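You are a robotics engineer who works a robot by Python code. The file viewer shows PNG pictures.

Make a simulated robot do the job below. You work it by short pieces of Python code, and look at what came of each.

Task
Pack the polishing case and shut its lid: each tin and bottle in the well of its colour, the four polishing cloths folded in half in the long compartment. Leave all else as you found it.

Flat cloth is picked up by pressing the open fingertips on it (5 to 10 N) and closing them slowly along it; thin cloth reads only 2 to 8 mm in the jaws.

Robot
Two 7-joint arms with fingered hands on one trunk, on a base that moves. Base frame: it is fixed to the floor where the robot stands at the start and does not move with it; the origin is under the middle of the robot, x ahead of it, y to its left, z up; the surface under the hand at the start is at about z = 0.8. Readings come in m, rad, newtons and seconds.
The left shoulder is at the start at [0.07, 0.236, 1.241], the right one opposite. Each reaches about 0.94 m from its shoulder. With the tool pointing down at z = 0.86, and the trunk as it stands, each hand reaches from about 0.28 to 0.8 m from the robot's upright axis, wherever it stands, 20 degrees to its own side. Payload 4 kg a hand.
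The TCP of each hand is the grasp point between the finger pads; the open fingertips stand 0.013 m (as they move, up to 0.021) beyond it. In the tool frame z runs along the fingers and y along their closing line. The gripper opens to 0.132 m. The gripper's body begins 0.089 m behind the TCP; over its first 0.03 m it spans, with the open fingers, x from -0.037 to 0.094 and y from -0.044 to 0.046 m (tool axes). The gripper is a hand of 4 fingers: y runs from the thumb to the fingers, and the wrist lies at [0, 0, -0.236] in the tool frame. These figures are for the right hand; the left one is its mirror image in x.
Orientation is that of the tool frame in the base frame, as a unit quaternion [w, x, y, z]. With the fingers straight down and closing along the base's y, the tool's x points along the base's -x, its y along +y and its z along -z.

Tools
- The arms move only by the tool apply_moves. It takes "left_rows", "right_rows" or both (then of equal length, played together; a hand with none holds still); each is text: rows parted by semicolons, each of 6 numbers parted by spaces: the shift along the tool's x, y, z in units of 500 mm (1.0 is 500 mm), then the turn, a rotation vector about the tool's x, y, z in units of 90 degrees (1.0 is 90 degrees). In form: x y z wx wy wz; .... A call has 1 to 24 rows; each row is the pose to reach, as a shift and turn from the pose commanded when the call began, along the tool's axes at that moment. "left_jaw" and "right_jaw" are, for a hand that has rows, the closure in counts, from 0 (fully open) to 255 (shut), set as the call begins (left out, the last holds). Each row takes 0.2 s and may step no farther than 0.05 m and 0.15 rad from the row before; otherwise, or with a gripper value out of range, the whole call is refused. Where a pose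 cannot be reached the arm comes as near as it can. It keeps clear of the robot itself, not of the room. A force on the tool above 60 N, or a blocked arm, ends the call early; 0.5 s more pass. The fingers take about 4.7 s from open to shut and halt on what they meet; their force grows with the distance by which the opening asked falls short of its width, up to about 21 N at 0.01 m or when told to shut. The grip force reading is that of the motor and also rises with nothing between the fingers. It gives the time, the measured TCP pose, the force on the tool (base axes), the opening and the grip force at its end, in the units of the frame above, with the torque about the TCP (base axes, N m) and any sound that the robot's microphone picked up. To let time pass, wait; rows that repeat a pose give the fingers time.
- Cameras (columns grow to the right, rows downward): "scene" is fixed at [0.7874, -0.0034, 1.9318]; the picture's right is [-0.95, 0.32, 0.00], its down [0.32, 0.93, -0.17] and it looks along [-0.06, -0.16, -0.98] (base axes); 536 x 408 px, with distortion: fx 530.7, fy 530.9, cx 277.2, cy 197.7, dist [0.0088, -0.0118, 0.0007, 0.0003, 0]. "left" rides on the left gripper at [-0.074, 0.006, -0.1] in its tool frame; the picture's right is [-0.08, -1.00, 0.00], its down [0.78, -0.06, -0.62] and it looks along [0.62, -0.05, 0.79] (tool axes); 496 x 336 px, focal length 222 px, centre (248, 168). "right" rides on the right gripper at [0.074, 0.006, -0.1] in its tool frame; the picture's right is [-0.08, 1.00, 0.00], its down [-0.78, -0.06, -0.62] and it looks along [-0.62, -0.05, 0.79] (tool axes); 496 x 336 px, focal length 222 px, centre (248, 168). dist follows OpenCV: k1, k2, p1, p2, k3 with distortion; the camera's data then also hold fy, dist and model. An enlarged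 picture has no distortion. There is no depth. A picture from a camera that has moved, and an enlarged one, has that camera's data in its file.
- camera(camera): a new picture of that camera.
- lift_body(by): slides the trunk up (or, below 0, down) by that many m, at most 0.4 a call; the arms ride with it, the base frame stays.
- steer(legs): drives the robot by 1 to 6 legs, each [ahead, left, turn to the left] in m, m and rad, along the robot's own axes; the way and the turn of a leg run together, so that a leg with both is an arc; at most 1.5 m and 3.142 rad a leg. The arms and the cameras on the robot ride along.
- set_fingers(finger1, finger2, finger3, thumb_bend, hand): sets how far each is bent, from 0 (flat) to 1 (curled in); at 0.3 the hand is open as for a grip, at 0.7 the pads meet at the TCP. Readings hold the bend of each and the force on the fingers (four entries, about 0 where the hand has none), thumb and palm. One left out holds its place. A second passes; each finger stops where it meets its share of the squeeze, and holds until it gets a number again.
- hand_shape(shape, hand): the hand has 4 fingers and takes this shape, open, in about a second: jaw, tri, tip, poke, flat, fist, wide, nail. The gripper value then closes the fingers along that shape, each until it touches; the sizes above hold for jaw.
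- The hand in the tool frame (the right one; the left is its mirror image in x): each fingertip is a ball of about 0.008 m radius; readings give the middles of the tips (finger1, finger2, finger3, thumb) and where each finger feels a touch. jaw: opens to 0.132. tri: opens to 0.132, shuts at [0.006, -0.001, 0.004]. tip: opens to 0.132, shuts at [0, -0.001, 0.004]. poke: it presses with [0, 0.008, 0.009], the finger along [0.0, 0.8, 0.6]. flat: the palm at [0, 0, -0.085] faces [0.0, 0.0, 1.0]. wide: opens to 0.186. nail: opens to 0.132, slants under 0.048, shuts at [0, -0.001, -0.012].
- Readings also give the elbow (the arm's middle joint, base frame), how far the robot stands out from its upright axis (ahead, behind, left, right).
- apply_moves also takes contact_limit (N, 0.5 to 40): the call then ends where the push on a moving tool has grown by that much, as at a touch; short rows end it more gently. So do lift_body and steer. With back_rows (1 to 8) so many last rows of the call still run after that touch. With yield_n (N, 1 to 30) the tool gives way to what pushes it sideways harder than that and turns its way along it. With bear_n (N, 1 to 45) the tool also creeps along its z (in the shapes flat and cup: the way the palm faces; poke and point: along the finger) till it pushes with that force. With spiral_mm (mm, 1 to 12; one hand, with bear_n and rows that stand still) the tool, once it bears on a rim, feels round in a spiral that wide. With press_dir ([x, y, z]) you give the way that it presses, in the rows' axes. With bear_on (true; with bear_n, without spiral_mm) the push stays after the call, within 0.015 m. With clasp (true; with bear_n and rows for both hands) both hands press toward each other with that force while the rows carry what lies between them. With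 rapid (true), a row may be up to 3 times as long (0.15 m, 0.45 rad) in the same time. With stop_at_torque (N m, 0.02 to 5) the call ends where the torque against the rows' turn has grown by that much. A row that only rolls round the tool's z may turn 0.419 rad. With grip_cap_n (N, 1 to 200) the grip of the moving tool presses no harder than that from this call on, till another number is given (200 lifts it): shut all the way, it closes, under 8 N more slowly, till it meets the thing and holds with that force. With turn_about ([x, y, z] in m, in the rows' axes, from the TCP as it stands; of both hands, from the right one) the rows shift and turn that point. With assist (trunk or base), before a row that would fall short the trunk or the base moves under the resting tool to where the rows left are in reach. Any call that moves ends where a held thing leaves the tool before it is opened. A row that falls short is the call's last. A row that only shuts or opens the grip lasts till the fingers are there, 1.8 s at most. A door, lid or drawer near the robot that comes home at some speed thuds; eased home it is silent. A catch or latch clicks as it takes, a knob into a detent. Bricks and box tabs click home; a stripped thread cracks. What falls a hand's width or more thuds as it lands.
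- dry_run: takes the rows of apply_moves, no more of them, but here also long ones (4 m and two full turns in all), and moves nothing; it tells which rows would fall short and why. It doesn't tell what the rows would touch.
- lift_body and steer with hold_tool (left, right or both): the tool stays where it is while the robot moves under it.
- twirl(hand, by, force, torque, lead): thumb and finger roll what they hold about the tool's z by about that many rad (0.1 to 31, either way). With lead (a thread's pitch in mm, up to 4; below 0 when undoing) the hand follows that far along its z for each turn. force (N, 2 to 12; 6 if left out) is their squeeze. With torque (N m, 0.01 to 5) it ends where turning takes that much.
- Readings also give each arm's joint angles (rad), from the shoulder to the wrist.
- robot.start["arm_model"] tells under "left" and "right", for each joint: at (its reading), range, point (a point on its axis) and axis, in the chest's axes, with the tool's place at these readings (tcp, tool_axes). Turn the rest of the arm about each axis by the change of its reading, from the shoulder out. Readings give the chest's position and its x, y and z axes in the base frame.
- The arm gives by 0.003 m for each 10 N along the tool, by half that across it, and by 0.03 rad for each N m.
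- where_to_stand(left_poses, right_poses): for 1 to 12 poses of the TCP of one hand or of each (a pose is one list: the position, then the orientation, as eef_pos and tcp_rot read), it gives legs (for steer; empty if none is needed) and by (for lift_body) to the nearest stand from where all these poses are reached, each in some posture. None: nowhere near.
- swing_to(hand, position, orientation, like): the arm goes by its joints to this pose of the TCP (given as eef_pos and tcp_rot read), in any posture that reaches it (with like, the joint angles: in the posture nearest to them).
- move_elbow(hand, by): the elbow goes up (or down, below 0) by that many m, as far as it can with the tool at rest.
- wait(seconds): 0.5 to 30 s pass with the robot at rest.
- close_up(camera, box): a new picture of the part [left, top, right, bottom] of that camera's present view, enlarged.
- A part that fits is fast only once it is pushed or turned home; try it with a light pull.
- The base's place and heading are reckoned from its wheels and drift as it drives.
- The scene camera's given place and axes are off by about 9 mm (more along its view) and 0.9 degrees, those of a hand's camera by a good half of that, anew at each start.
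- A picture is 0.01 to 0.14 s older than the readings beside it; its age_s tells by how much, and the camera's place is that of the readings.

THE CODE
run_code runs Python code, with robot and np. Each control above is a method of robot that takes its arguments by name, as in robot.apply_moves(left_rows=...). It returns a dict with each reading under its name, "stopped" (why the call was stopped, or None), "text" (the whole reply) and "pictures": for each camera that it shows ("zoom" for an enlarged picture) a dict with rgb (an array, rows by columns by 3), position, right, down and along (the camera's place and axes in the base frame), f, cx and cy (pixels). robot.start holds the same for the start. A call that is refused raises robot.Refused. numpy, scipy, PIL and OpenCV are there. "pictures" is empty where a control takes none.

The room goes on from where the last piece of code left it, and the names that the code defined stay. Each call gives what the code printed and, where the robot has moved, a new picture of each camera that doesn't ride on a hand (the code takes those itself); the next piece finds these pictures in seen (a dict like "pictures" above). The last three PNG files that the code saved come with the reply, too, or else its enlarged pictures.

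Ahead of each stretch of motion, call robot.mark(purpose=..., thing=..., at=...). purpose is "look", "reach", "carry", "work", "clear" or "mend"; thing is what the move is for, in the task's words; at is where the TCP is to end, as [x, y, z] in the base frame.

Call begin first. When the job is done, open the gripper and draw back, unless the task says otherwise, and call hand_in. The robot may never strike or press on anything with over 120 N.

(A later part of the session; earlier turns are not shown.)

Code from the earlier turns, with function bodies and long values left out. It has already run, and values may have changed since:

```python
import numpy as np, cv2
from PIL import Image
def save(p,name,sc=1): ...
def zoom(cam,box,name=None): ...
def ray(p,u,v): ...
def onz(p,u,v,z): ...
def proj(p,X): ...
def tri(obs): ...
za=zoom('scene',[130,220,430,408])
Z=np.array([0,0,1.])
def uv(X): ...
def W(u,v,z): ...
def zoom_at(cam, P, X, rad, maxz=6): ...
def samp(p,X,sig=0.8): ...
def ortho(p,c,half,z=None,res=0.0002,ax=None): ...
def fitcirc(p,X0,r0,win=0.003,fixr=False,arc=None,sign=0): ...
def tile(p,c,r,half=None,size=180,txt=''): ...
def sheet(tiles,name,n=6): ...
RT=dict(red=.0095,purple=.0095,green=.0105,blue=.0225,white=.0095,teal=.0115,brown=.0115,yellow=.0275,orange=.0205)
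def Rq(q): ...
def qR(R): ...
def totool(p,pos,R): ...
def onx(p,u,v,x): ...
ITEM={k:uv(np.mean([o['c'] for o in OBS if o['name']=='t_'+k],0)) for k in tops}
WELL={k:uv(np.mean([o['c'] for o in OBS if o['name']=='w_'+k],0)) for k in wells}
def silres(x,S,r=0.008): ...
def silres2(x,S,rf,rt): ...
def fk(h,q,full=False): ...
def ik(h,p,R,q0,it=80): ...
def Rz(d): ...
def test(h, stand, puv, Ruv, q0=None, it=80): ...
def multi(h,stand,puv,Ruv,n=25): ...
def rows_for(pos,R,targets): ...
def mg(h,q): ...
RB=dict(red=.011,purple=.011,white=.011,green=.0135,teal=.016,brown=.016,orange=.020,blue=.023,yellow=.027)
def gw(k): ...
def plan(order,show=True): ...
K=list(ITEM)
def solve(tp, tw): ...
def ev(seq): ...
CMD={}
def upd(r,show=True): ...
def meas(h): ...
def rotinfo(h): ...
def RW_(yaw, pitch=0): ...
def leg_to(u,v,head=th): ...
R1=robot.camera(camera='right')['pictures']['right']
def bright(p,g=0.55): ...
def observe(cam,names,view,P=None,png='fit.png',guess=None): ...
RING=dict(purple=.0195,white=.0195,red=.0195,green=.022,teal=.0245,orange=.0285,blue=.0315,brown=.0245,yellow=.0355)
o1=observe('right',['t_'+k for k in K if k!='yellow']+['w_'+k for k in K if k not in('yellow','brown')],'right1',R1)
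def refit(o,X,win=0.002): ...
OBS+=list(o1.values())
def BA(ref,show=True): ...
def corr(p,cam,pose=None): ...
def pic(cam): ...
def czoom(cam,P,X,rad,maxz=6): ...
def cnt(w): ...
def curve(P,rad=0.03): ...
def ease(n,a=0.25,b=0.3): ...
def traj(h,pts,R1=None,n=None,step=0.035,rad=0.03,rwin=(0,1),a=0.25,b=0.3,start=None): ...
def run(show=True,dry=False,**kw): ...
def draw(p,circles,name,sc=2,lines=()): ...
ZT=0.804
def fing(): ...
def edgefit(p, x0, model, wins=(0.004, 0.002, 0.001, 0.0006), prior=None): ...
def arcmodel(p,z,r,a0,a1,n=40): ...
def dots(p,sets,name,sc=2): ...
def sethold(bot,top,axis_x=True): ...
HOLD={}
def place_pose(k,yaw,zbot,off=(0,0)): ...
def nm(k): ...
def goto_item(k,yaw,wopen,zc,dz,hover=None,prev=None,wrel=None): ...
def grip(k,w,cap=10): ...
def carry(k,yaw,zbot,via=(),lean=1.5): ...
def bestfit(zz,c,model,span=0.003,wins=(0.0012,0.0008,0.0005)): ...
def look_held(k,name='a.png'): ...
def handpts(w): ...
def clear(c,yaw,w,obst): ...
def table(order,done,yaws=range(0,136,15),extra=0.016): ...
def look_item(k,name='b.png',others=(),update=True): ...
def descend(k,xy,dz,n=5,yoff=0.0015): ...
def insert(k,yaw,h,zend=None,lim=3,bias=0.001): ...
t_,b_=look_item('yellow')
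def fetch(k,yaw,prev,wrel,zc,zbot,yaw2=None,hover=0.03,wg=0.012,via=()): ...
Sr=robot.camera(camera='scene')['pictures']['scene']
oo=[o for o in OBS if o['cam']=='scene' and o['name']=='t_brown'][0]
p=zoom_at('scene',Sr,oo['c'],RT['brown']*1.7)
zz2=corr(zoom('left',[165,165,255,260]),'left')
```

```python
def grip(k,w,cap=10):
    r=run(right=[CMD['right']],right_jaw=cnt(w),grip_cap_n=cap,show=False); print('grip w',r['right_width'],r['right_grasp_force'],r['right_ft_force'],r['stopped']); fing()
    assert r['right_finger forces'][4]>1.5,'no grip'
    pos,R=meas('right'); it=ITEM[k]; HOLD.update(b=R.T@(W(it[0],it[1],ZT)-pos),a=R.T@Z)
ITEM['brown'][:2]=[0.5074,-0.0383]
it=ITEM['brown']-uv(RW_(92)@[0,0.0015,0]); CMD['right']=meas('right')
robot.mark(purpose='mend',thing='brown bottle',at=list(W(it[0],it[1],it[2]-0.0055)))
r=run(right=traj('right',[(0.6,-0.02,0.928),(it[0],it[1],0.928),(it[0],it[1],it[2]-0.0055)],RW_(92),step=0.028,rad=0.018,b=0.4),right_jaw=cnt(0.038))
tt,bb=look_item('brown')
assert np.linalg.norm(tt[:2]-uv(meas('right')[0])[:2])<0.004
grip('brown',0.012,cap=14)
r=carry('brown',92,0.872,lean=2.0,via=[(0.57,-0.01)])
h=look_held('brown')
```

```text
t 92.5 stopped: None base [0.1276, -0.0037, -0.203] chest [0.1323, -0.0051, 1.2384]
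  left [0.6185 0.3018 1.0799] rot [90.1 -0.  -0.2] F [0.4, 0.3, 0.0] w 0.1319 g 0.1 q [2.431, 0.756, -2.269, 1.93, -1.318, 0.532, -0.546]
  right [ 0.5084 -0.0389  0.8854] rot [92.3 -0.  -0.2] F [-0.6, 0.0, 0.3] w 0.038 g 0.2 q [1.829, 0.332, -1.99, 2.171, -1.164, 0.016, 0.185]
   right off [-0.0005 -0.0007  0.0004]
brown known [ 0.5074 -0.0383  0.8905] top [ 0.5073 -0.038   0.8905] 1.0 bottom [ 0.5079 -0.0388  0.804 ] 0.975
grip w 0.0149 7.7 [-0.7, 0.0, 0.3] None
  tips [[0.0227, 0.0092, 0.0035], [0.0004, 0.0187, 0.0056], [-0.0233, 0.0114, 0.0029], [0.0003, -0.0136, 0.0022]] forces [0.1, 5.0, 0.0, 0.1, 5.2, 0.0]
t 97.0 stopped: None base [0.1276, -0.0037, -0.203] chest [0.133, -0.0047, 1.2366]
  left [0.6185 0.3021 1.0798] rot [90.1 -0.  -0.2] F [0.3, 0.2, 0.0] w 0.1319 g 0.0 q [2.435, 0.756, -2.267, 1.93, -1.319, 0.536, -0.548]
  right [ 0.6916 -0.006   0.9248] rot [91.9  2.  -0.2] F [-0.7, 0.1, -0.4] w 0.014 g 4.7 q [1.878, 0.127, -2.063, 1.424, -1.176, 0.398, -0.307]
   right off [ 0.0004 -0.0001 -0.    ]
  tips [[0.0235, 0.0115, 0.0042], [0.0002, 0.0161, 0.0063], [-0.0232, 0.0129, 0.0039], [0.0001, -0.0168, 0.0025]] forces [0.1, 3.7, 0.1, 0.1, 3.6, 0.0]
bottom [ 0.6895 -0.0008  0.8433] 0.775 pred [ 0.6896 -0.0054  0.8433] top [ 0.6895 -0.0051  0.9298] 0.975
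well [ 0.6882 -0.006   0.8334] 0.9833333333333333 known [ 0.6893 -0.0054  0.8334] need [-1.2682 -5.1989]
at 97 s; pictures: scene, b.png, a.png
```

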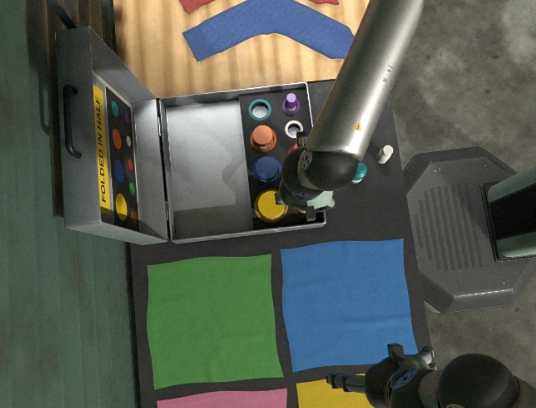

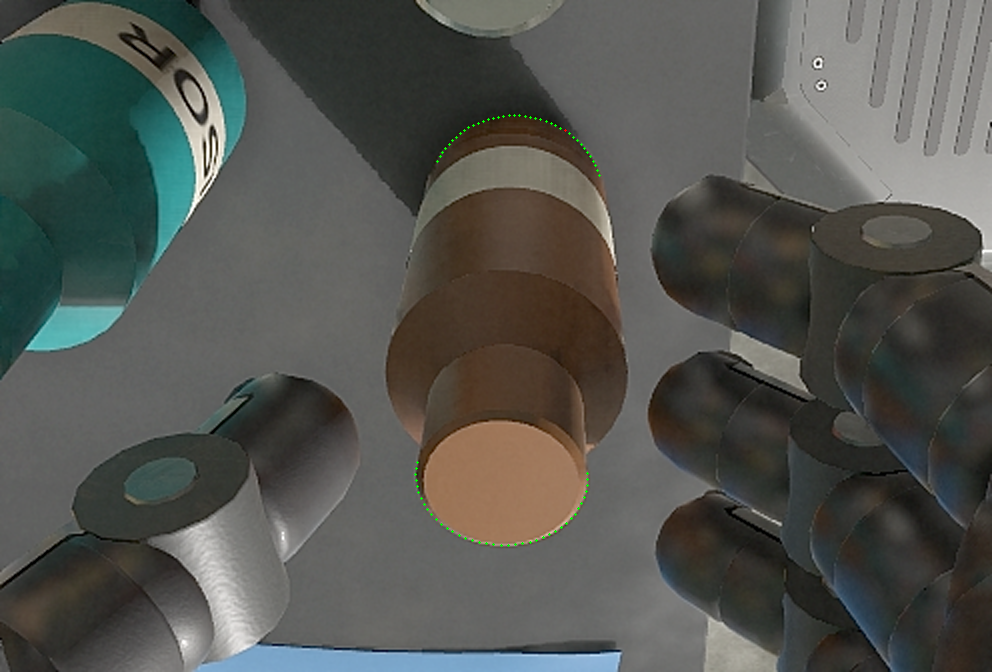

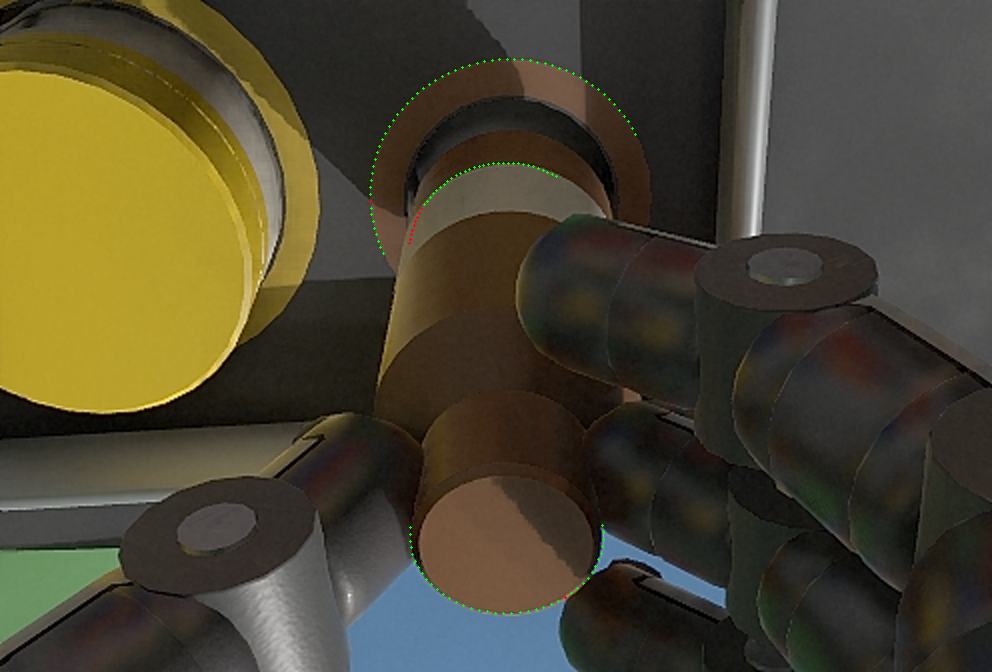

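```python
def bestfit(zz,c,model,span=0.003,wins=(0.0012,0.0008,0.0005),spanx=None):
    best=None; R=meas('right')[1]; sx=span if spanx is None else spanx
    for dx in(-sx,-sx/2,0,sx/2,sx):
        for dy in(-span,-span/2,0,span/2,span):
            x,P_,ok=edgefit(zz,(c+R@[dx,dy,0])[:2],model,wins=wins)
            if spanx and abs((x-c[:2])@R[:2,0])>spanx+0.0012: continue
            _,N=model(x); I=np.sqrt(np.maximum(samp(zz,P_[:,None,:]+N[:,None,:]*np.array([-.0004,.0004])[None,:,None]),0))
            sc=(np.minimum(np.nan_to_num(np.linalg.norm(I[:,1]-I[:,0],axis=-1)),2.5)*ok).mean()
            if best is None or sc>best[0]: best=(sc,x,P_,ok)
    return best[1:]
def look_held(k,name='a.png'):
    pos,R=meas('right'); P=pic('right'); bot=pos+R@HOLD['b']; top=bot+R@HOLD['a']*(ITEM[k][2]-ZT)
    zz=czoom('right',P,bot*.35+top*.65,RB[k]+0.032)
    xb,Pb,okb=bestfit(zz,bot,arcmodel(zz,bot[2]+.0005,RB[k],-35,70),spanx=0.0015)
    xt,Pt,okt=bestfit(zz,top,arcmodel(zz,top[2]-.0008,0.0106,80,280))
    out=dict(bot=np.r_[xb,bot[2]],top=np.r_[xt,top[2]],zz=zz)
    print('bottom',uv(out['bot']),okb.mean(),'pred',uv(bot),'top',uv(out['top']),okt.mean())
    wc=W(*WELL[k]); xw,Pw,okw=edgefit(zz,wc[:2],arcmodel(zz,wc[2],RING[k],-60,110,60),wins=(0.003,0.0015,0.001,0.0006))
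    out['well']=np.r_[xw,wc[2]]; print('well',uv(out['well']),okw.mean(),'known',WELL[k],'need',uv(out['well']-out['bot'])[:2]*1000)
    dots(zz,[(Pb,okb),(Pt,okt),(Pw,okw)],name,2); out['q']=(okb.mean(),okt.mean(),okw.mean()); return out
h=look_held('brown')
if min(h['q'])>0.8: print(insert('brown',92,h,bias=0.0008))
```

```text
bottom [ 0.6885 -0.006   0.8433] 1.0 pred [ 0.6896 -0.0054  0.8433] top [ 0.6895 -0.0051  0.9298] 0.975
well [ 0.6882 -0.006   0.8334] 1.0 known [ 0.6893 -0.0054  0.8334] need [-0.3012  0.0494]
hold b [-0.0003  0.0002  0.0815] lean deg [0.0067 1.3578]
brown insert: z 0.8921 target 0.891 F [-0.9, 0.0, 1.0] 
top shift in hand 0.0012 0.975
True
at 99 s; pictures: scene, a.png, ins.png
```

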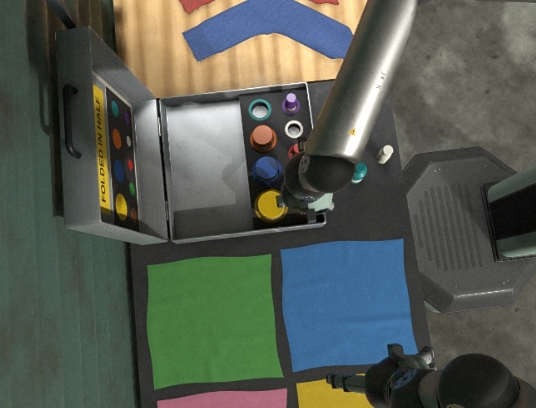

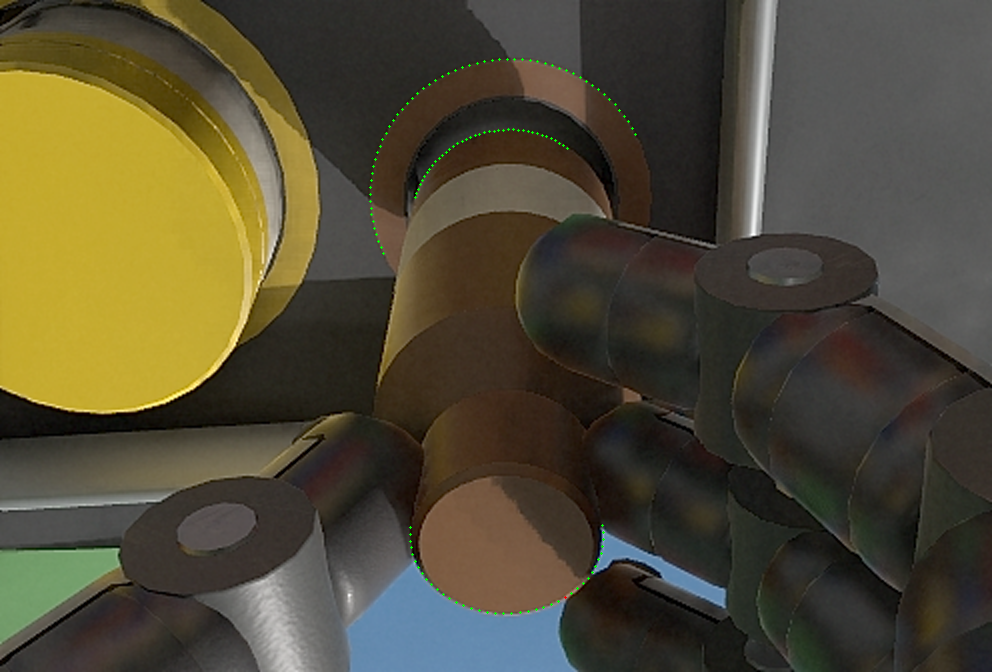

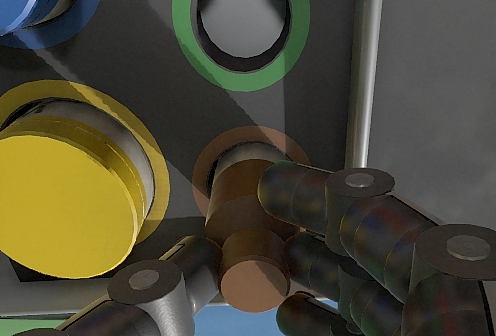

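```python
def fetch(k,yaw,prev,zc,zbot,wg=0.012,via=(),wrel=0.034):
    CMD['right']=meas('right')
    true=ITEM[k].copy(); ITEM[k]=true-uv(RW_(yaw)@[0,0.0015,0])
    r=goto_item(k,yaw,0.038,zc,0.0055,prev=prev,wrel=wrel); ITEM[k]=true
    tt,bb=look_item(k); d=meas('right')[1].T@(W(*tt)-meas('right')[0]); print('cap in tool',d)
    assert np.linalg.norm(d[:2]-[-0.0007,0.0015])<0.003
    ITEM[k][:2]=tt[:2]+uv(meas('right')[1]@[0.0006,0,0])[:2]
    grip(k,wg,cap=14)
    r=carry(k,yaw,zbot,lean=1.8,via=via); assert not r['stopped']
    return look_held(k)
ITEM['teal'][:2]+=[-0.0007,-0.0007]
h=fetch('teal',92,'brown',0.932,0.897)
```

```text
t 103.0 stopped: None base [0.1276, -0.0037, -0.203] chest [0.1326, -0.005, 1.2374]
  left [0.6186 0.3017 1.0799] rot [90.1 -0.  -0.2] F [-0.1, 0.6, -0.4] w 0.1319 g 0.1 q [2.433, 0.756, -2.267, 1.929, -1.319, 0.534, -0.548]
  right [ 0.5726 -0.0635  0.8845] rot [92.  -0.3 -0.1] F [-0.8, 0.1, 0.4] w 0.0355 g 0.0 q [1.861, 0.389, -2.054, 2.007, -1.124, 0.084, -0.028]
   right off [ 0.0003 -0.0007 -0.0007]
teal known [ 0.5708 -0.0629  0.8907] top [ 0.5704 -0.0625  0.8907] 1.0 bottom [ 0.5718 -0.0582  0.804 ] 0.775
cap in tool [-0.0011  0.0022 -0.0062]
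grip w 0.0149 8.4 [-0.8, 0.1, 0.4] None
  tips [[0.0233, 0.0104, 0.0032], [0.0004, 0.0172, 0.0065], [-0.0232, 0.0111, 0.0037], [-0.0001, -0.0152, 0.0021]] forces [0.0, 5.8, 0.1, 0.1, 5.7, 0.0]
t 108.4 stopped: None base [0.1276, -0.0037, -0.203] chest [0.1329, -0.0054, 1.2376]
  left [0.6188 0.3013 1.0802] rot [90.1 -0.  -0.2] F [0.2, 0.4, 0.1] w 0.1319 g 0.1 q [2.435, 0.756, -2.267, 1.93, -1.319, 0.534, -0.546]
  right [ 0.7618 -0.2267  0.9235] rot [92.   1.3  0. ] F [-0.8, -0.1, -0.3] w 0.0136 g 3.1 q [1.909, 0.449, -2.251, 1.286, -1.154, 0.45, -0.778]
   right off [ 0.0011  0.0001 -0.0001]
  tips [[0.0228, 0.0128, 0.0059], [-0.0003, 0.0162, 0.0057], [-0.0236, 0.0132, 0.0052], [0.0003, -0.0168, 0.0033]] forces [0.1, 2.3, 0.1, 0.0, 2.3, 0.0]
bottom [ 0.7613 -0.2266  0.8429] 1.0 pred [ 0.7593 -0.2262  0.8429] top [ 0.76   -0.2257  0.9297] 0.975
well [ 0.7572 -0.2261  0.8331] 0.9666666666666667 known [ 0.7578 -0.2262  0.8331] need [-4.003   0.4822]
at 108 s; pictures: scene, b.png, a.png
```

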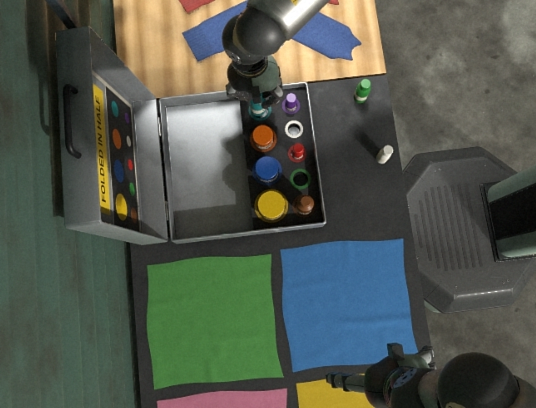

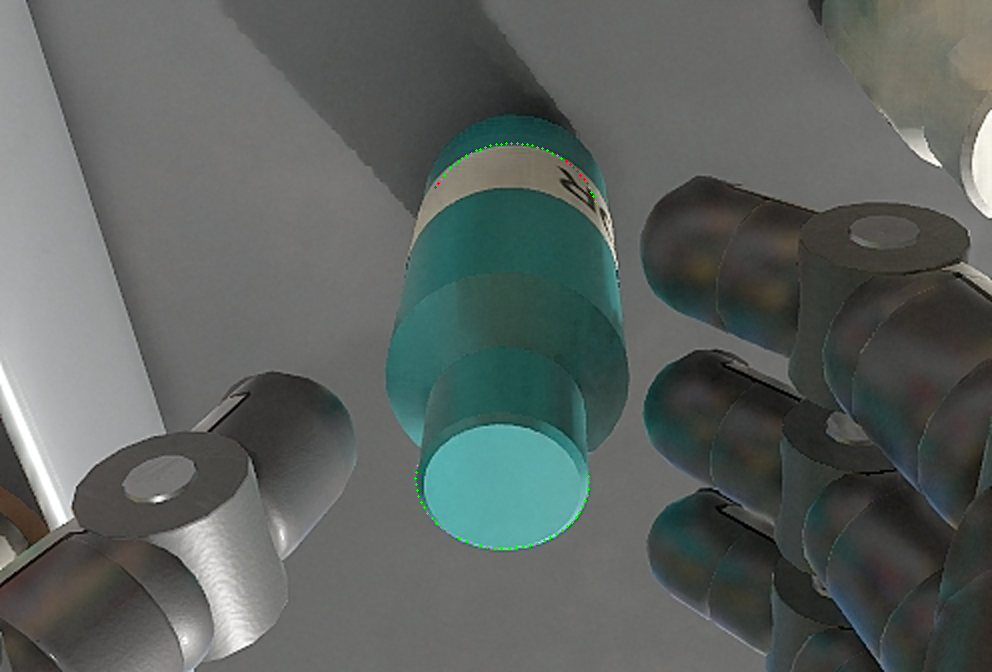

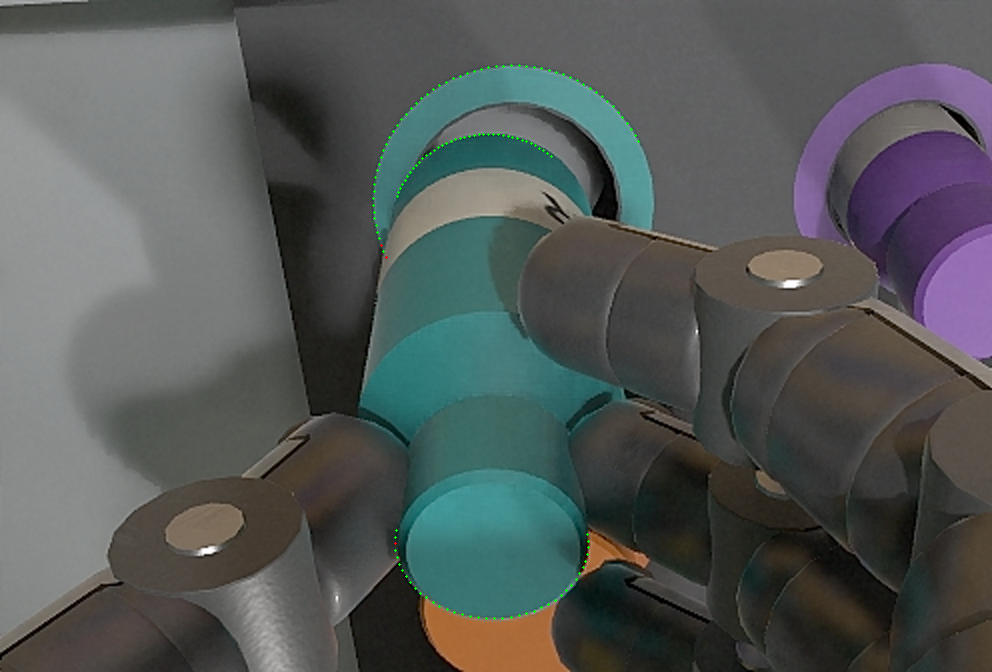

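```python
ok=insert('teal',92,h,bias=0.0008); print(ok)
if ok:
    ITEM['green'][:2]+=[0.0,-0.0008]
    h=fetch('green',92,'teal',0.932,0.892,wg=0.012)
```

```text
hold b [-0.     -0.0013  0.0805] lean deg [-0.1003  2.1354]
teal insert: z 0.8907 target 0.89 F [-1.0, 0.0, 2.6] 
top shift in hand 0.002 0.975
True
t 115.9 stopped: None base [0.1276, -0.0037, -0.203] chest [0.1318, -0.0057, 1.2378]
  left [0.6188 0.3009 1.0803] rot [90.1 -0.  -0.2] F [0.0, 0.5, -0.2] w 0.1319 g 0.1 q [2.431, 0.754, -2.269, 1.927, -1.318, 0.534, -0.548]
  right [ 0.535  -0.2412  0.876 ] rot [92.   0.3 -0.2] F [-0.7, 0.2, 0.2] w 0.0365 g 0.1 q [1.913, 0.93, -2.176, 2.217, -1.194, -0.03, -0.386]
   right off [-0.0002 -0.0001 -0.    ]
green known [ 0.5338 -0.2412  0.8815] top [ 0.5339 -0.2402  0.8815] 1.0 bottom [ 0.5362 -0.2366  0.804 ] 0.975
cap in tool [-0.0011  0.0011 -0.0055]
grip w 0.0159 10.5 [-0.7, 0.0, 0.8] None
  tips [[0.0232, 0.0106, 0.0027], [0.0, 0.0189, 0.0054], [-0.0233, 0.0107, 0.0027], [0.0002, -0.0124, 0.0017]] forces [0.0, 5.8, 0.0, 0.0, 6.1, 0.1]
t 121.7 stopped: None base [0.1276, -0.0037, -0.203] chest [0.1329, -0.0049, 1.2371]
  left [0.6188 0.3018 1.08  ] rot [90.1 -0.  -0.2] F [0.5, 0.5, 0.1] w 0.1319 g 0.1 q [2.435, 0.756, -2.267, 1.93, -1.319, 0.536, -0.548]
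  right [ 0.6911 -0.0645  0.9145] rot [92.   2.1 -0.6] F [-0.6, 0.0, -0.2] w 0.014 g 4.2 q [1.852, 0.274, -2.046, 1.506, -1.211, 0.323, -0.384]
   right off [ 0.0001  0.     -0.0007]
  tips [[0.0232, 0.0127, 0.0044], [0.0001, 0.0173, 0.0053], [-0.0237, 0.0119, 0.0037], [0.0003, -0.0156, 0.0028]] forces [0.1, 3.5, 0.0, 0.1, 3.5, 0.1]
bottom [ 0.689  -0.0659  0.8425] 0.975 pred [ 0.6894 -0.064   0.8425] top [ 0.6878 -0.0631  0.92  ] 0.975
well [ 0.6888 -0.0642  0.8332] 1.0 known [ 0.6893 -0.0636  0.8332] need [-0.1867  1.6741]
at 122 s; pictures: scene, ins.png, b.png, a.png
```

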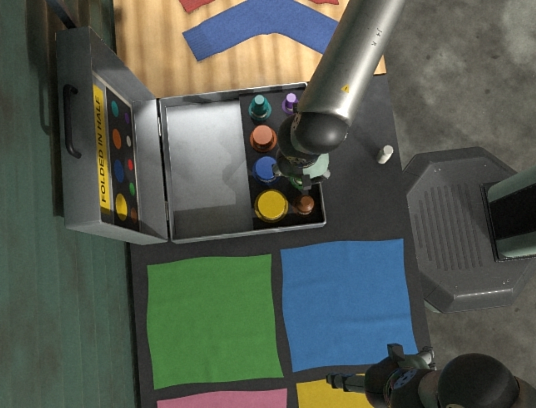

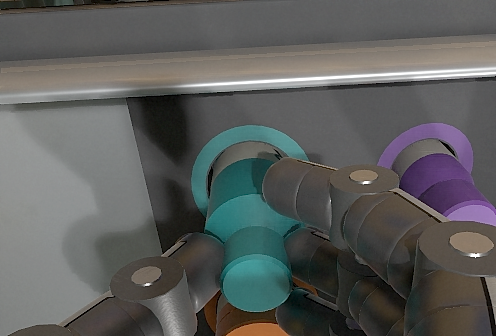

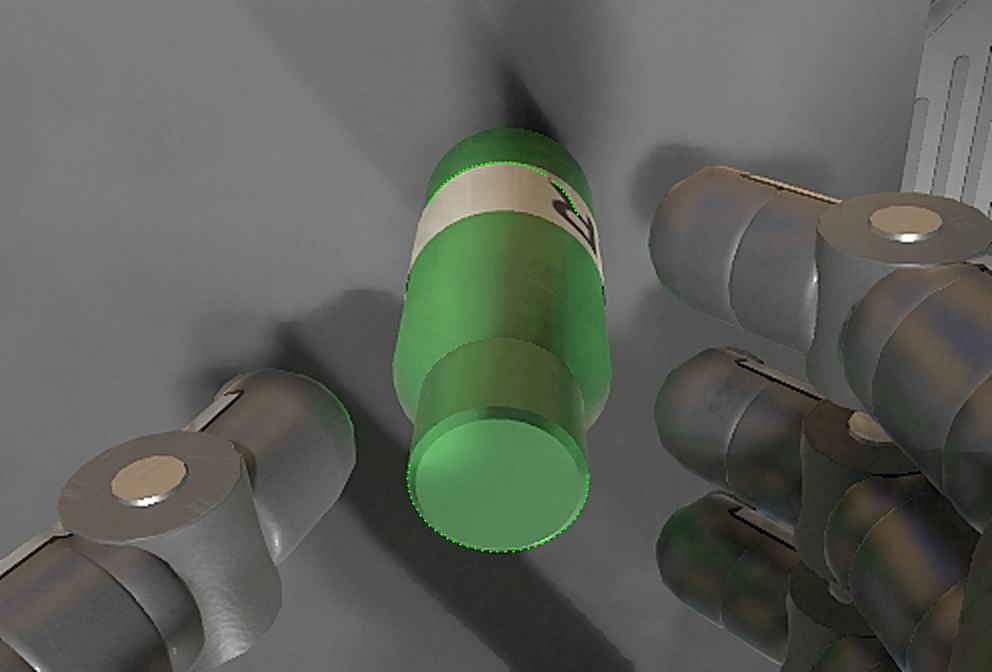

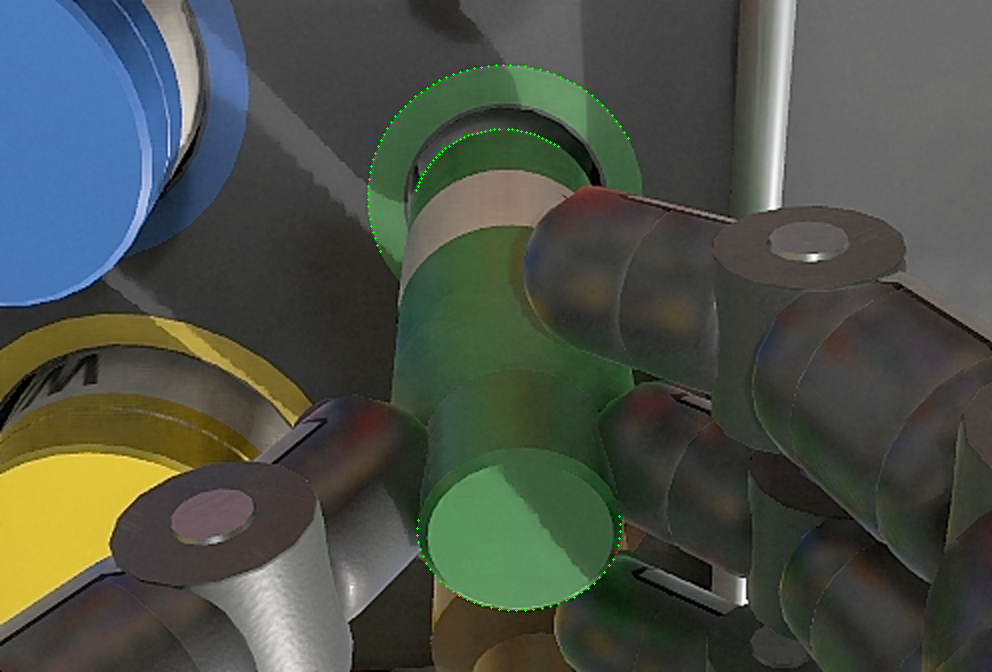

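```python
ok=insert('green',92,h,bias=0.0008); print(ok)
if ok:
    ITEM['white'][:2]+=[-0.0005,-0.0005]
    h=fetch('white',92,'green',0.925,0.885,wg=0.013,via=[(0.6,-0.165)])
```

```text
hold b [ 0.0006 -0.0005  0.072 ] lean deg [-1.0088  2.8968]
green insert: z 0.8821 target 0.8815 F [-1.0, 0.5, 2.7] 
top shift in hand 0.0018 0.95
True
t 128.1 stopped: None base [0.1276, -0.0037, -0.203] chest [0.1324, -0.0054, 1.238]
  left [0.6187 0.3015 1.08  ] rot [90.1 -0.  -0.2] F [0.5, 0.4, 0.0] w 0.1319 g 0.0 q [2.431, 0.756, -2.267, 1.929, -1.318, 0.532, -0.548]
  right [ 0.5079 -0.0963  0.8657] rot [92.   0.3  0.2] F [-0.6, -0.1, 0.3] w 0.0371 g 0.1 q [1.794, 0.506, -2.046, 2.229, -1.159, -0.059, 0.061]
   right off [ 0.0003 -0.0006 -0.0007]
white known [ 0.5061 -0.0957  0.8719] top [ 0.5065 -0.0951  0.8719] 1.0 bottom [ 0.5067 -0.0965  0.804 ] 0.85
cap in tool [-0.0013  0.0014 -0.0062]
grip w 0.0165 10.0 [-0.7, -0.2, 0.2] None
  tips [[0.0228, 0.011, 0.0032], [0.0003, 0.0188, 0.0062], [-0.0234, 0.0109, 0.0032], [-0.0004, -0.0148, 0.0016]] forces [0.1, 6.6, 0.1, 0.0, 6.7, 0.0]
t 132.8 stopped: None base [0.1276, -0.0037, -0.203] chest [0.1329, -0.0057, 1.2377]
  left [0.6187 0.3015 1.08  ] rot [90.1 -0.  -0.2] F [0.6, 0.6, -0.3] w 0.1319 g 0.1 q [2.433, 0.756, -2.267, 1.93, -1.319, 0.534, -0.546]
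  right [ 0.6923 -0.1755  0.9042] rot [92.   2.   0.4] F [-0.7, 0.0, 0.0] w 0.0145 g 3.2 q [1.864, 0.534, -2.101, 1.597, -1.197, 0.272, -0.56]
   right off [ 0.0009 -0.0008 -0.0007]
  tips [[0.0233, 0.0131, 0.0048], [0.0002, 0.016, 0.0057], [-0.0233, 0.0125, 0.0044], [0.0, -0.0179, 0.0038]] forces [0.0, 3.3, 0.0, 0.0, 3.3, 0.0]
bottom [ 0.6904 -0.1756  0.8422] 0.825 pred [ 0.6904 -0.1746  0.8422] top [ 0.6909 -0.1745  0.9102] 1.0
well [ 0.6899 -0.1745  0.8329] 1.0 known [ 0.6895 -0.1741  0.8329] need [-0.5295  1.1554]
at 133 s; pictures: scene, ins.png, b.png, a.png
```

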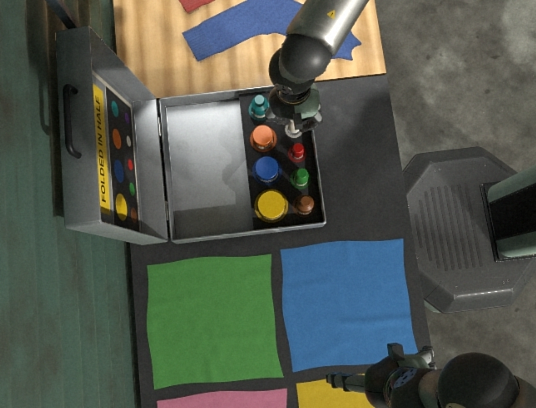

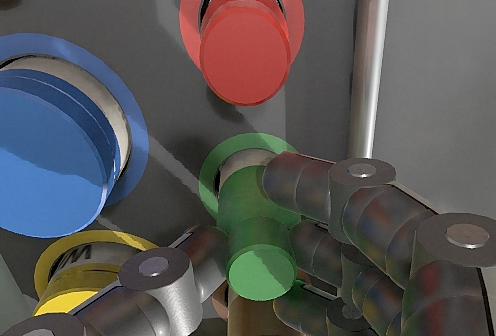

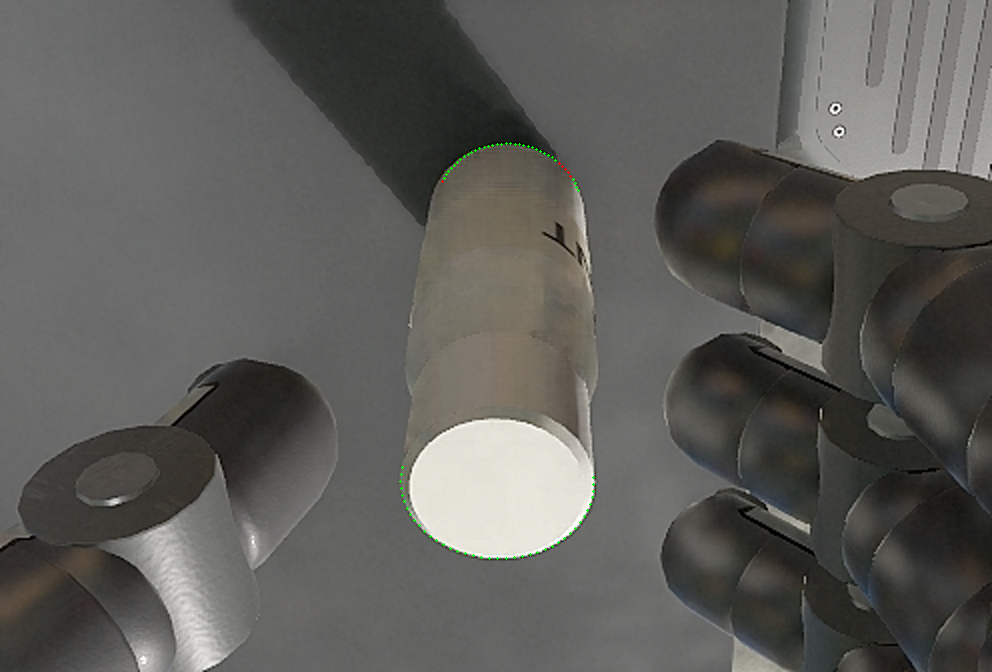

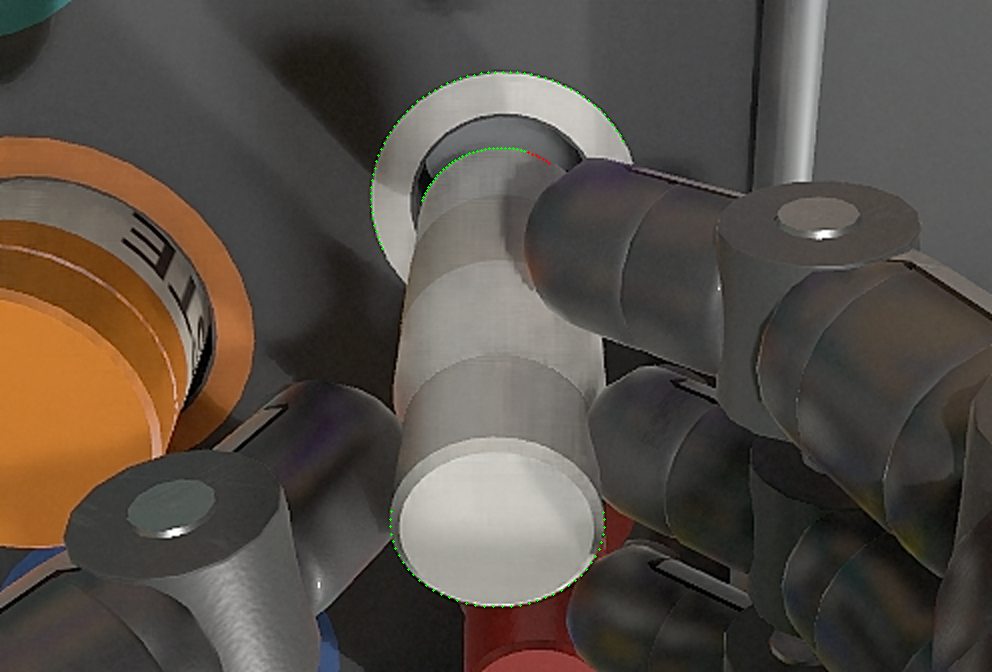

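```python
ok=insert('white',92,h,bias=0.0008); print(ok)
# tie the scene camera to the present told frame via the wells
WS={o['name'][2:]:o for o in OBS if o['cam']=='scene' and o['name'][0]=='w'}
SC=pic('scene')
dd=[]
for k in K:
    pc=corr(WS[k]['p'],'scene'); q=proj(WS[k]['p'],WS[k]['c']); X=uv(onz(pc,q[0],q[1],0.833)); dd.append(WELL[k]-X)
print(np.array(dd)[:,:2].round(4).tolist())
zs=corr(zoom('scene',[130,70,340,260]),'scene')
im=ortho(zs,W(0.83,-0.115,0.85),(0.2,0.2),res=0.0004); Image.fromarray(im).save('a.png')
L3=pic('left'); zl=corr(zoom('left',[230,150,496,336]),'left'); save(zl,'b.png',2)
```

```text
hold b [ 0.0006 -0.0003  0.062 ] lean deg [-0.7756  1.5379]
white insert: z 0.873 target 0.8715 F [-0.9, 0.0, 0.5] stopped in row 5 (right hand): the force
top shift in hand 0.0015 1.0
True
[[-0.0015, 0.0007], [-0.0009, 0.0005], [-0.0037, 0.0005], [-0.0038, 0.0014], [-0.0028, 0.0006], [-0.0038, 0.0011], [-0.0043, 0.0005], [-0.0047, 0.0009], [-0.0027, 0.0015]]
at 135 s; pictures: scene, ins.png, a.png, b.png
```

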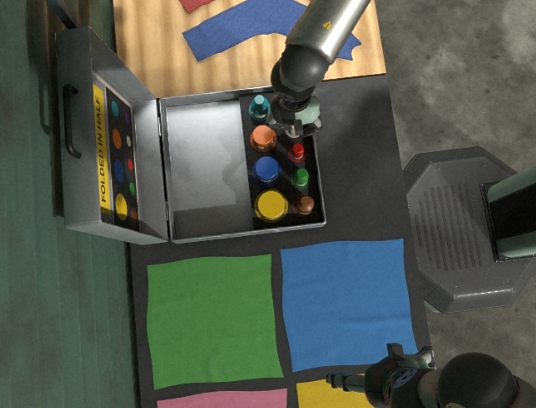

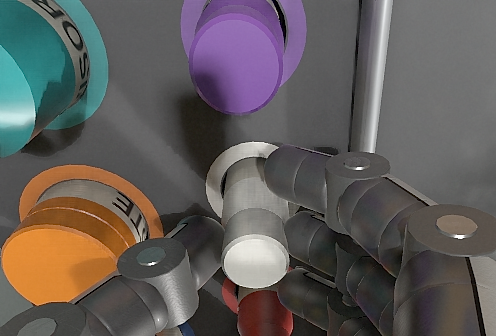

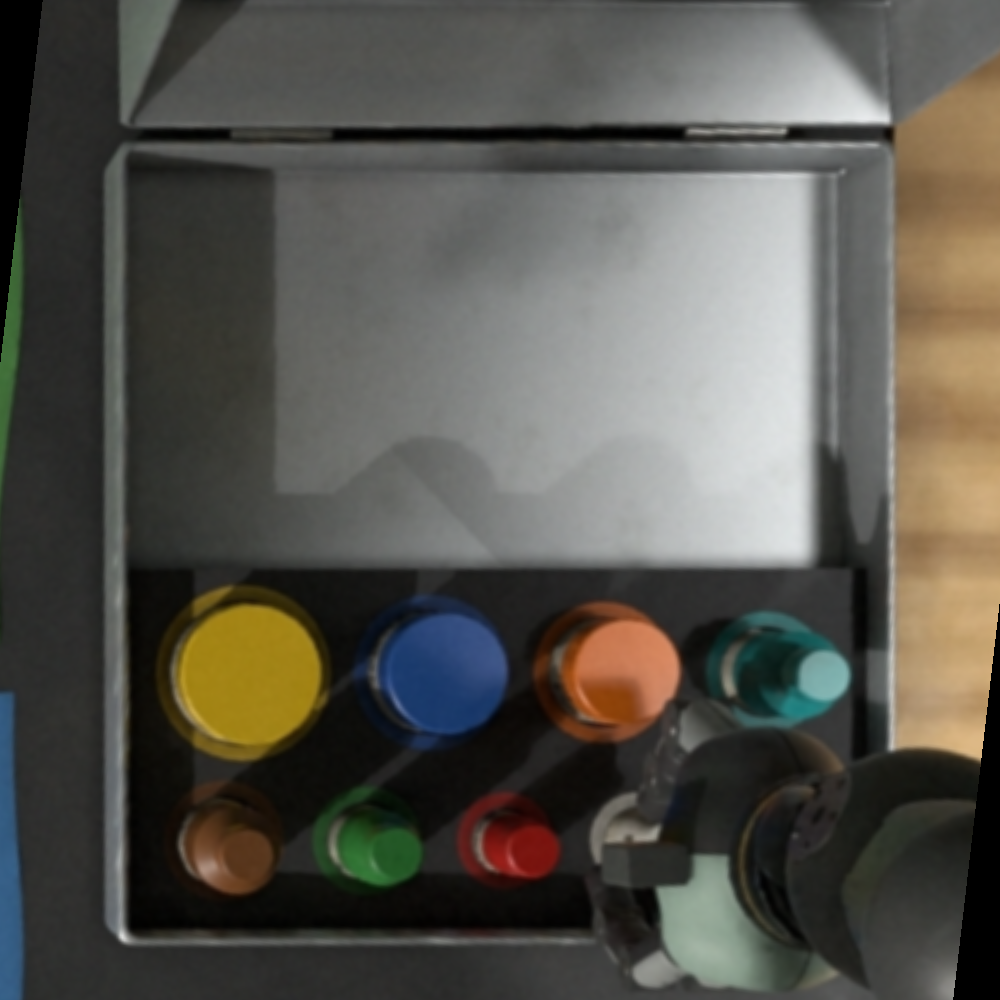

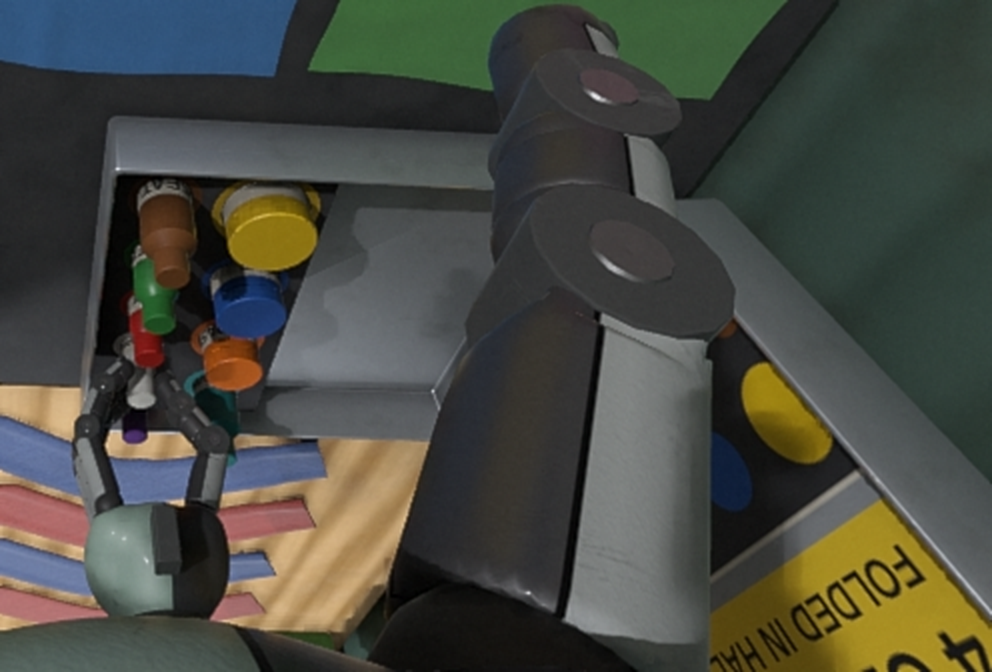

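```python
HUE=dict(blue=(98,112),green=(45,75),yellow=(18,32),pink=(160,179))
def cmask(p,col,c,half,z,res=0.001):
    im=ortho(p,W(c[0],c[1],z),half,res=res); hs=cv2.cvtColor(im,cv2.COLOR_RGB2HSV); lo,hi=HUE[col]
    m=((hs[...,0]>=lo)&(hs[...,0]<=hi)&(hs[...,1]>(70 if col!='pink' else 45))&(hs[...,2]>35)).astype(np.uint8)
    m=cv2.morphologyEx(m,cv2.MORPH_OPEN,np.ones((3,3),np.uint8))
    hu,hv=(half,half) if np.isscalar(half) else half
    return im,m,c[0]+np.arange(hu,-hu,-res),c[1]+np.arange(hv,-hv,-res)
def outline(p,col,c,z=0.806,half=0.16,vs=(-0.11,-0.08,-0.04,0,0.04,0.08,0.11),png=None):
    im,m,gu,gv=cmask(p,col,c,half,z)
    for dv in vs:
        j=np.argmin(abs(gv-c[1]-dv)); i=np.where(m[:,j])[0]
        if len(i): print(f'  v={gv[j]:.3f} u {gu[i[-1]]:.4f}..{gu[i[0]]:.4f} mid {(gu[i[-1]]+gu[i[0]])/2:.4f} len {gu[i[0]]-gu[i[-1]]:.3f}')
    for du in(-0.08,0,0.08):
        i=np.argmin(abs(gu-c[0]-du)); j=np.where(m[i])[0]
        if len(j): print(f'  u={gu[i]:.3f} v {gv[j[-1]]:.4f}..{gv[j[0]]:.4f} mid {(gv[j[-1]]+gv[j[0]])/2:.4f}')
    if png: Image.fromarray(cv2.resize(im,None,fx=2,fy=2)).save(png)
    return im
SOFF=W(-0.003,0.001,0)
def scorr(p):
    q=corr(p,'scene'); q['position']=q['position']+SOFF; return q
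zA=scorr(za)
print('blue'); outline(zA,'blue',(0.62,0.205)); print('green'); outline(zA,'green',(0.905,0.205))
print('left cam blue'); outline(L3,'blue',(0.62,0.205))
R1c=corr(R1,'right',o1['t_red']['pose'])
for a,b in[(421,60),(487,54),(858,17),(930,12)]: print((a,b),uv(onz(R1c,a/2,b/2,0.035)))
CMD['right']=meas('right'); CMD['left']=meas('left'); c0=uv(CMD['right'][0])
tr=traj('right',[(c0[0],c0[1],0.94),(0.62,0.05,0.94),(0.62,0.125,0.87)],RW_(90),n=18,rad=[0.02,0.06],rwin=(0.2,0.8))
tl_=traj('left',[(0.62,0.285,0.87)],RW_(90),n=18)
run(dry=True,right=tr+[(W(0.62,0.125,0.817),RW_(90))],left=tl_+[(W(0.62,0.285,0.817),RW_(90))])
```

```text
blue
  v=0.095 u 0.4870..0.7500 mid 0.6185 len 0.263
  v=0.125 u 0.4920..0.7510 mid 0.6215 len 0.259
  v=0.165 u 0.4940..0.7560 mid 0.6250 len 0.262
  v=0.205 u 0.4940..0.7600 mid 0.6270 len 0.266
  v=0.245 u 0.4950..0.7580 mid 0.6265 len 0.263
  v=0.285 u 0.4960..0.7550 mid 0.6255 len 0.259
  v=0.315 u 0.4930..0.7540 mid 0.6235 len 0.261
  u=0.540 v 0.0830..0.3310 mid 0.2070
  u=0.620 v 0.0730..0.3300 mid 0.2015
  u=0.700 v 0.0760..0.3240 mid 0.2000
green
  v=0.095 u 0.7700..1.0330 mid 0.9015 len 0.263
  v=0.125 u 0.7750..1.0340 mid 0.9045 len 0.259
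  v=0.165 u 0.7770..1.0390 mid 0.9080 len 0.262
  v=0.205 u 0.7770..1.0440 mid 0.9105 len 0.267
  v=0.245 u 0.7790..1.0410 mid 0.9100 len 0.262
  v=0.285 u 0.7800..1.0380 mid 0.9090 len 0.258
  v=0.315 u 0.7760..1.0370 mid 0.9065 len 0.261
  u=0.825 v 0.0830..0.3320 mid 0.2075
  u=0.905 v 0.0740..0.3300 mid 0.2020
  u=0.985 v 0.0770..0.3250 mid 0.2010
left cam blue
  v=0.095 u 0.4830..0.7440 mid 0.6135 len 0.261
  v=0.125 u 0.4880..0.7440 mid 0.6160 len 0.256
  v=0.165 u 0.4910..0.7480 mid 0.6195 len 0.257
  v=0.205 u 0.4910..0.7530 mid 0.6220 len 0.262
  v=0.245 u 0.4930..0.7510 mid 0.6220 len 0.258
  v=0.285 u 0.4930..0.7470 mid 0.6200 len 0.254
  v=0.315 u 0.4890..0.7460 mid 0.6175 len 0.257
  u=0.540 v 0.0850..0.3300 mid 0.2075
  u=0.620 v 0.0750..0.3280 mid 0.2015
  u=0.700 v 0.0800..0.3240 mid 0.2020
(421, 60) [ 0.5182 -0.3561  0.035 ]
(487, 54) [ 0.5182 -0.2149  0.035 ]
(858, 17) [0.5126 0.5417 0.035 ]
(930, 12) [0.5153 0.6832 0.035 ]
every row is in reach
left fingertips at the last pose, as now bent (base frame): [[0.598, 0.188, 0.812], [0.593, 0.165, 0.812], [0.589, 0.143, 0.812], [0.74, 0.134, 0.813]]
right fingertips at the last pose, as now bent (base frame): [[0.614, -0.026, 0.812], [0.616, -0.003, 0.812], [0.624, 0.019, 0.813], [0.649, -0.01, 0.813]]
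at 135 s; pictures: scene
```

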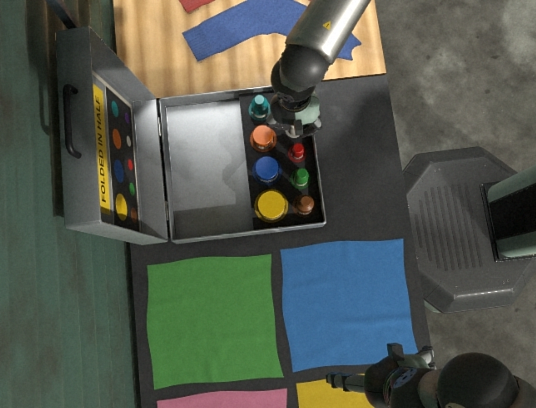

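```python
robot.mark(purpose='clear',thing='white bottle',at=list(W(c0[0],c0[1],0.94)))
run(right=[CMD['right']],right_jaw=cnt(0.034),show=False)
tr=traj('right',[(c0[0],c0[1],0.94),(0.622,0.06,0.94),(0.622,0.123,0.87)],RW_(90),n=18,rad=[0.02,0.06],rwin=(0.2,0.8))
tl_=traj('left',[(0.622,0.283,0.87)],RW_(90),n=18)
robot.mark(purpose='reach',thing='blue polishing cloth',at=list(W(0.622,0.123,0.817)))
r=run(right=tr,left=tl_,right_jaw=cnt(0.05),left_jaw=cnt(0.05),grip_cap_n=200)
PR=pic('right'); PL=pic('left'); save(PR,'a.png',2); save(PL,'b.png',2)
print('right'); outline(PR,'blue',(0.62,0.205)); print('left'); outline(PL,'blue',(0.62,0.205))
```

```text
t 140.9 stopped: None base [0.1276, -0.0037, -0.203] chest [0.133, -0.004, 1.2367]
  left [0.6223 0.2833 0.8704] rot [90.1 -0.  -0.2] F [0.0, 0.5, 0.3] w 0.0505 g 0.1 q [1.881, 0.77, -2.176, 1.897, -1.136, 0.086, -0.494]
  right [0.6216 0.123  0.8707] rot [90.1  0.2  0.5] F [-0.8, 0.0, 0.5] w 0.0502 g 0.0 q [1.747, -0.134, -1.984, 1.389, -1.161, 0.248, -0.028]
   left off [0.0003 0.0003 0.0004]
   right off [-0.0004  0.      0.0007]
right
  v=0.095 u 0.4880..0.7460 mid 0.6170 len 0.258
  v=0.125 u 0.4920..0.7470 mid 0.6195 len 0.255
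  v=0.165 u 0.5870..0.7530 mid 0.6700 len 0.166
  v=0.205 u 0.5860..0.6880 mid 0.6370 len 0.102
  v=0.245 u 0.5170..0.7330 mid 0.6250 len 0.216
  v=0.285 u 0.5200..0.7510 mid 0.6355 len 0.231
  v=0.315 u 0.5150..0.7800 mid 0.6475 len 0.265
  u=0.540 v 0.0820..0.3260 mid 0.2040
  u=0.620 v 0.0720..0.3240 mid 0.1980
  u=0.700 v 0.0750..0.3200 mid 0.1975
left
  v=0.095 u 0.4980..0.7720 mid 0.6350 len 0.274
  v=0.125 u 0.5040..0.7360 mid 0.6200 len 0.232
  v=0.165 u 0.5060..0.7270 mid 0.6165 len 0.221
  v=0.205 u 0.5870..0.6880 mid 0.6375 len 0.101
  v=0.245 u 0.5580..0.7450 mid 0.6515 len 0.187
  v=0.285 u 0.4980..0.7410 mid 0.6195 len 0.243
  v=0.315 u 0.4940..0.7410 mid 0.6175 len 0.247
  u=0.540 v 0.0940..0.3300 mid 0.2120
  u=0.620 v 0.0850..0.3280 mid 0.2065
  u=0.700 v 0.0900..0.3240 mid 0.2070
at 141 s; pictures: scene, a.png, b.png
```

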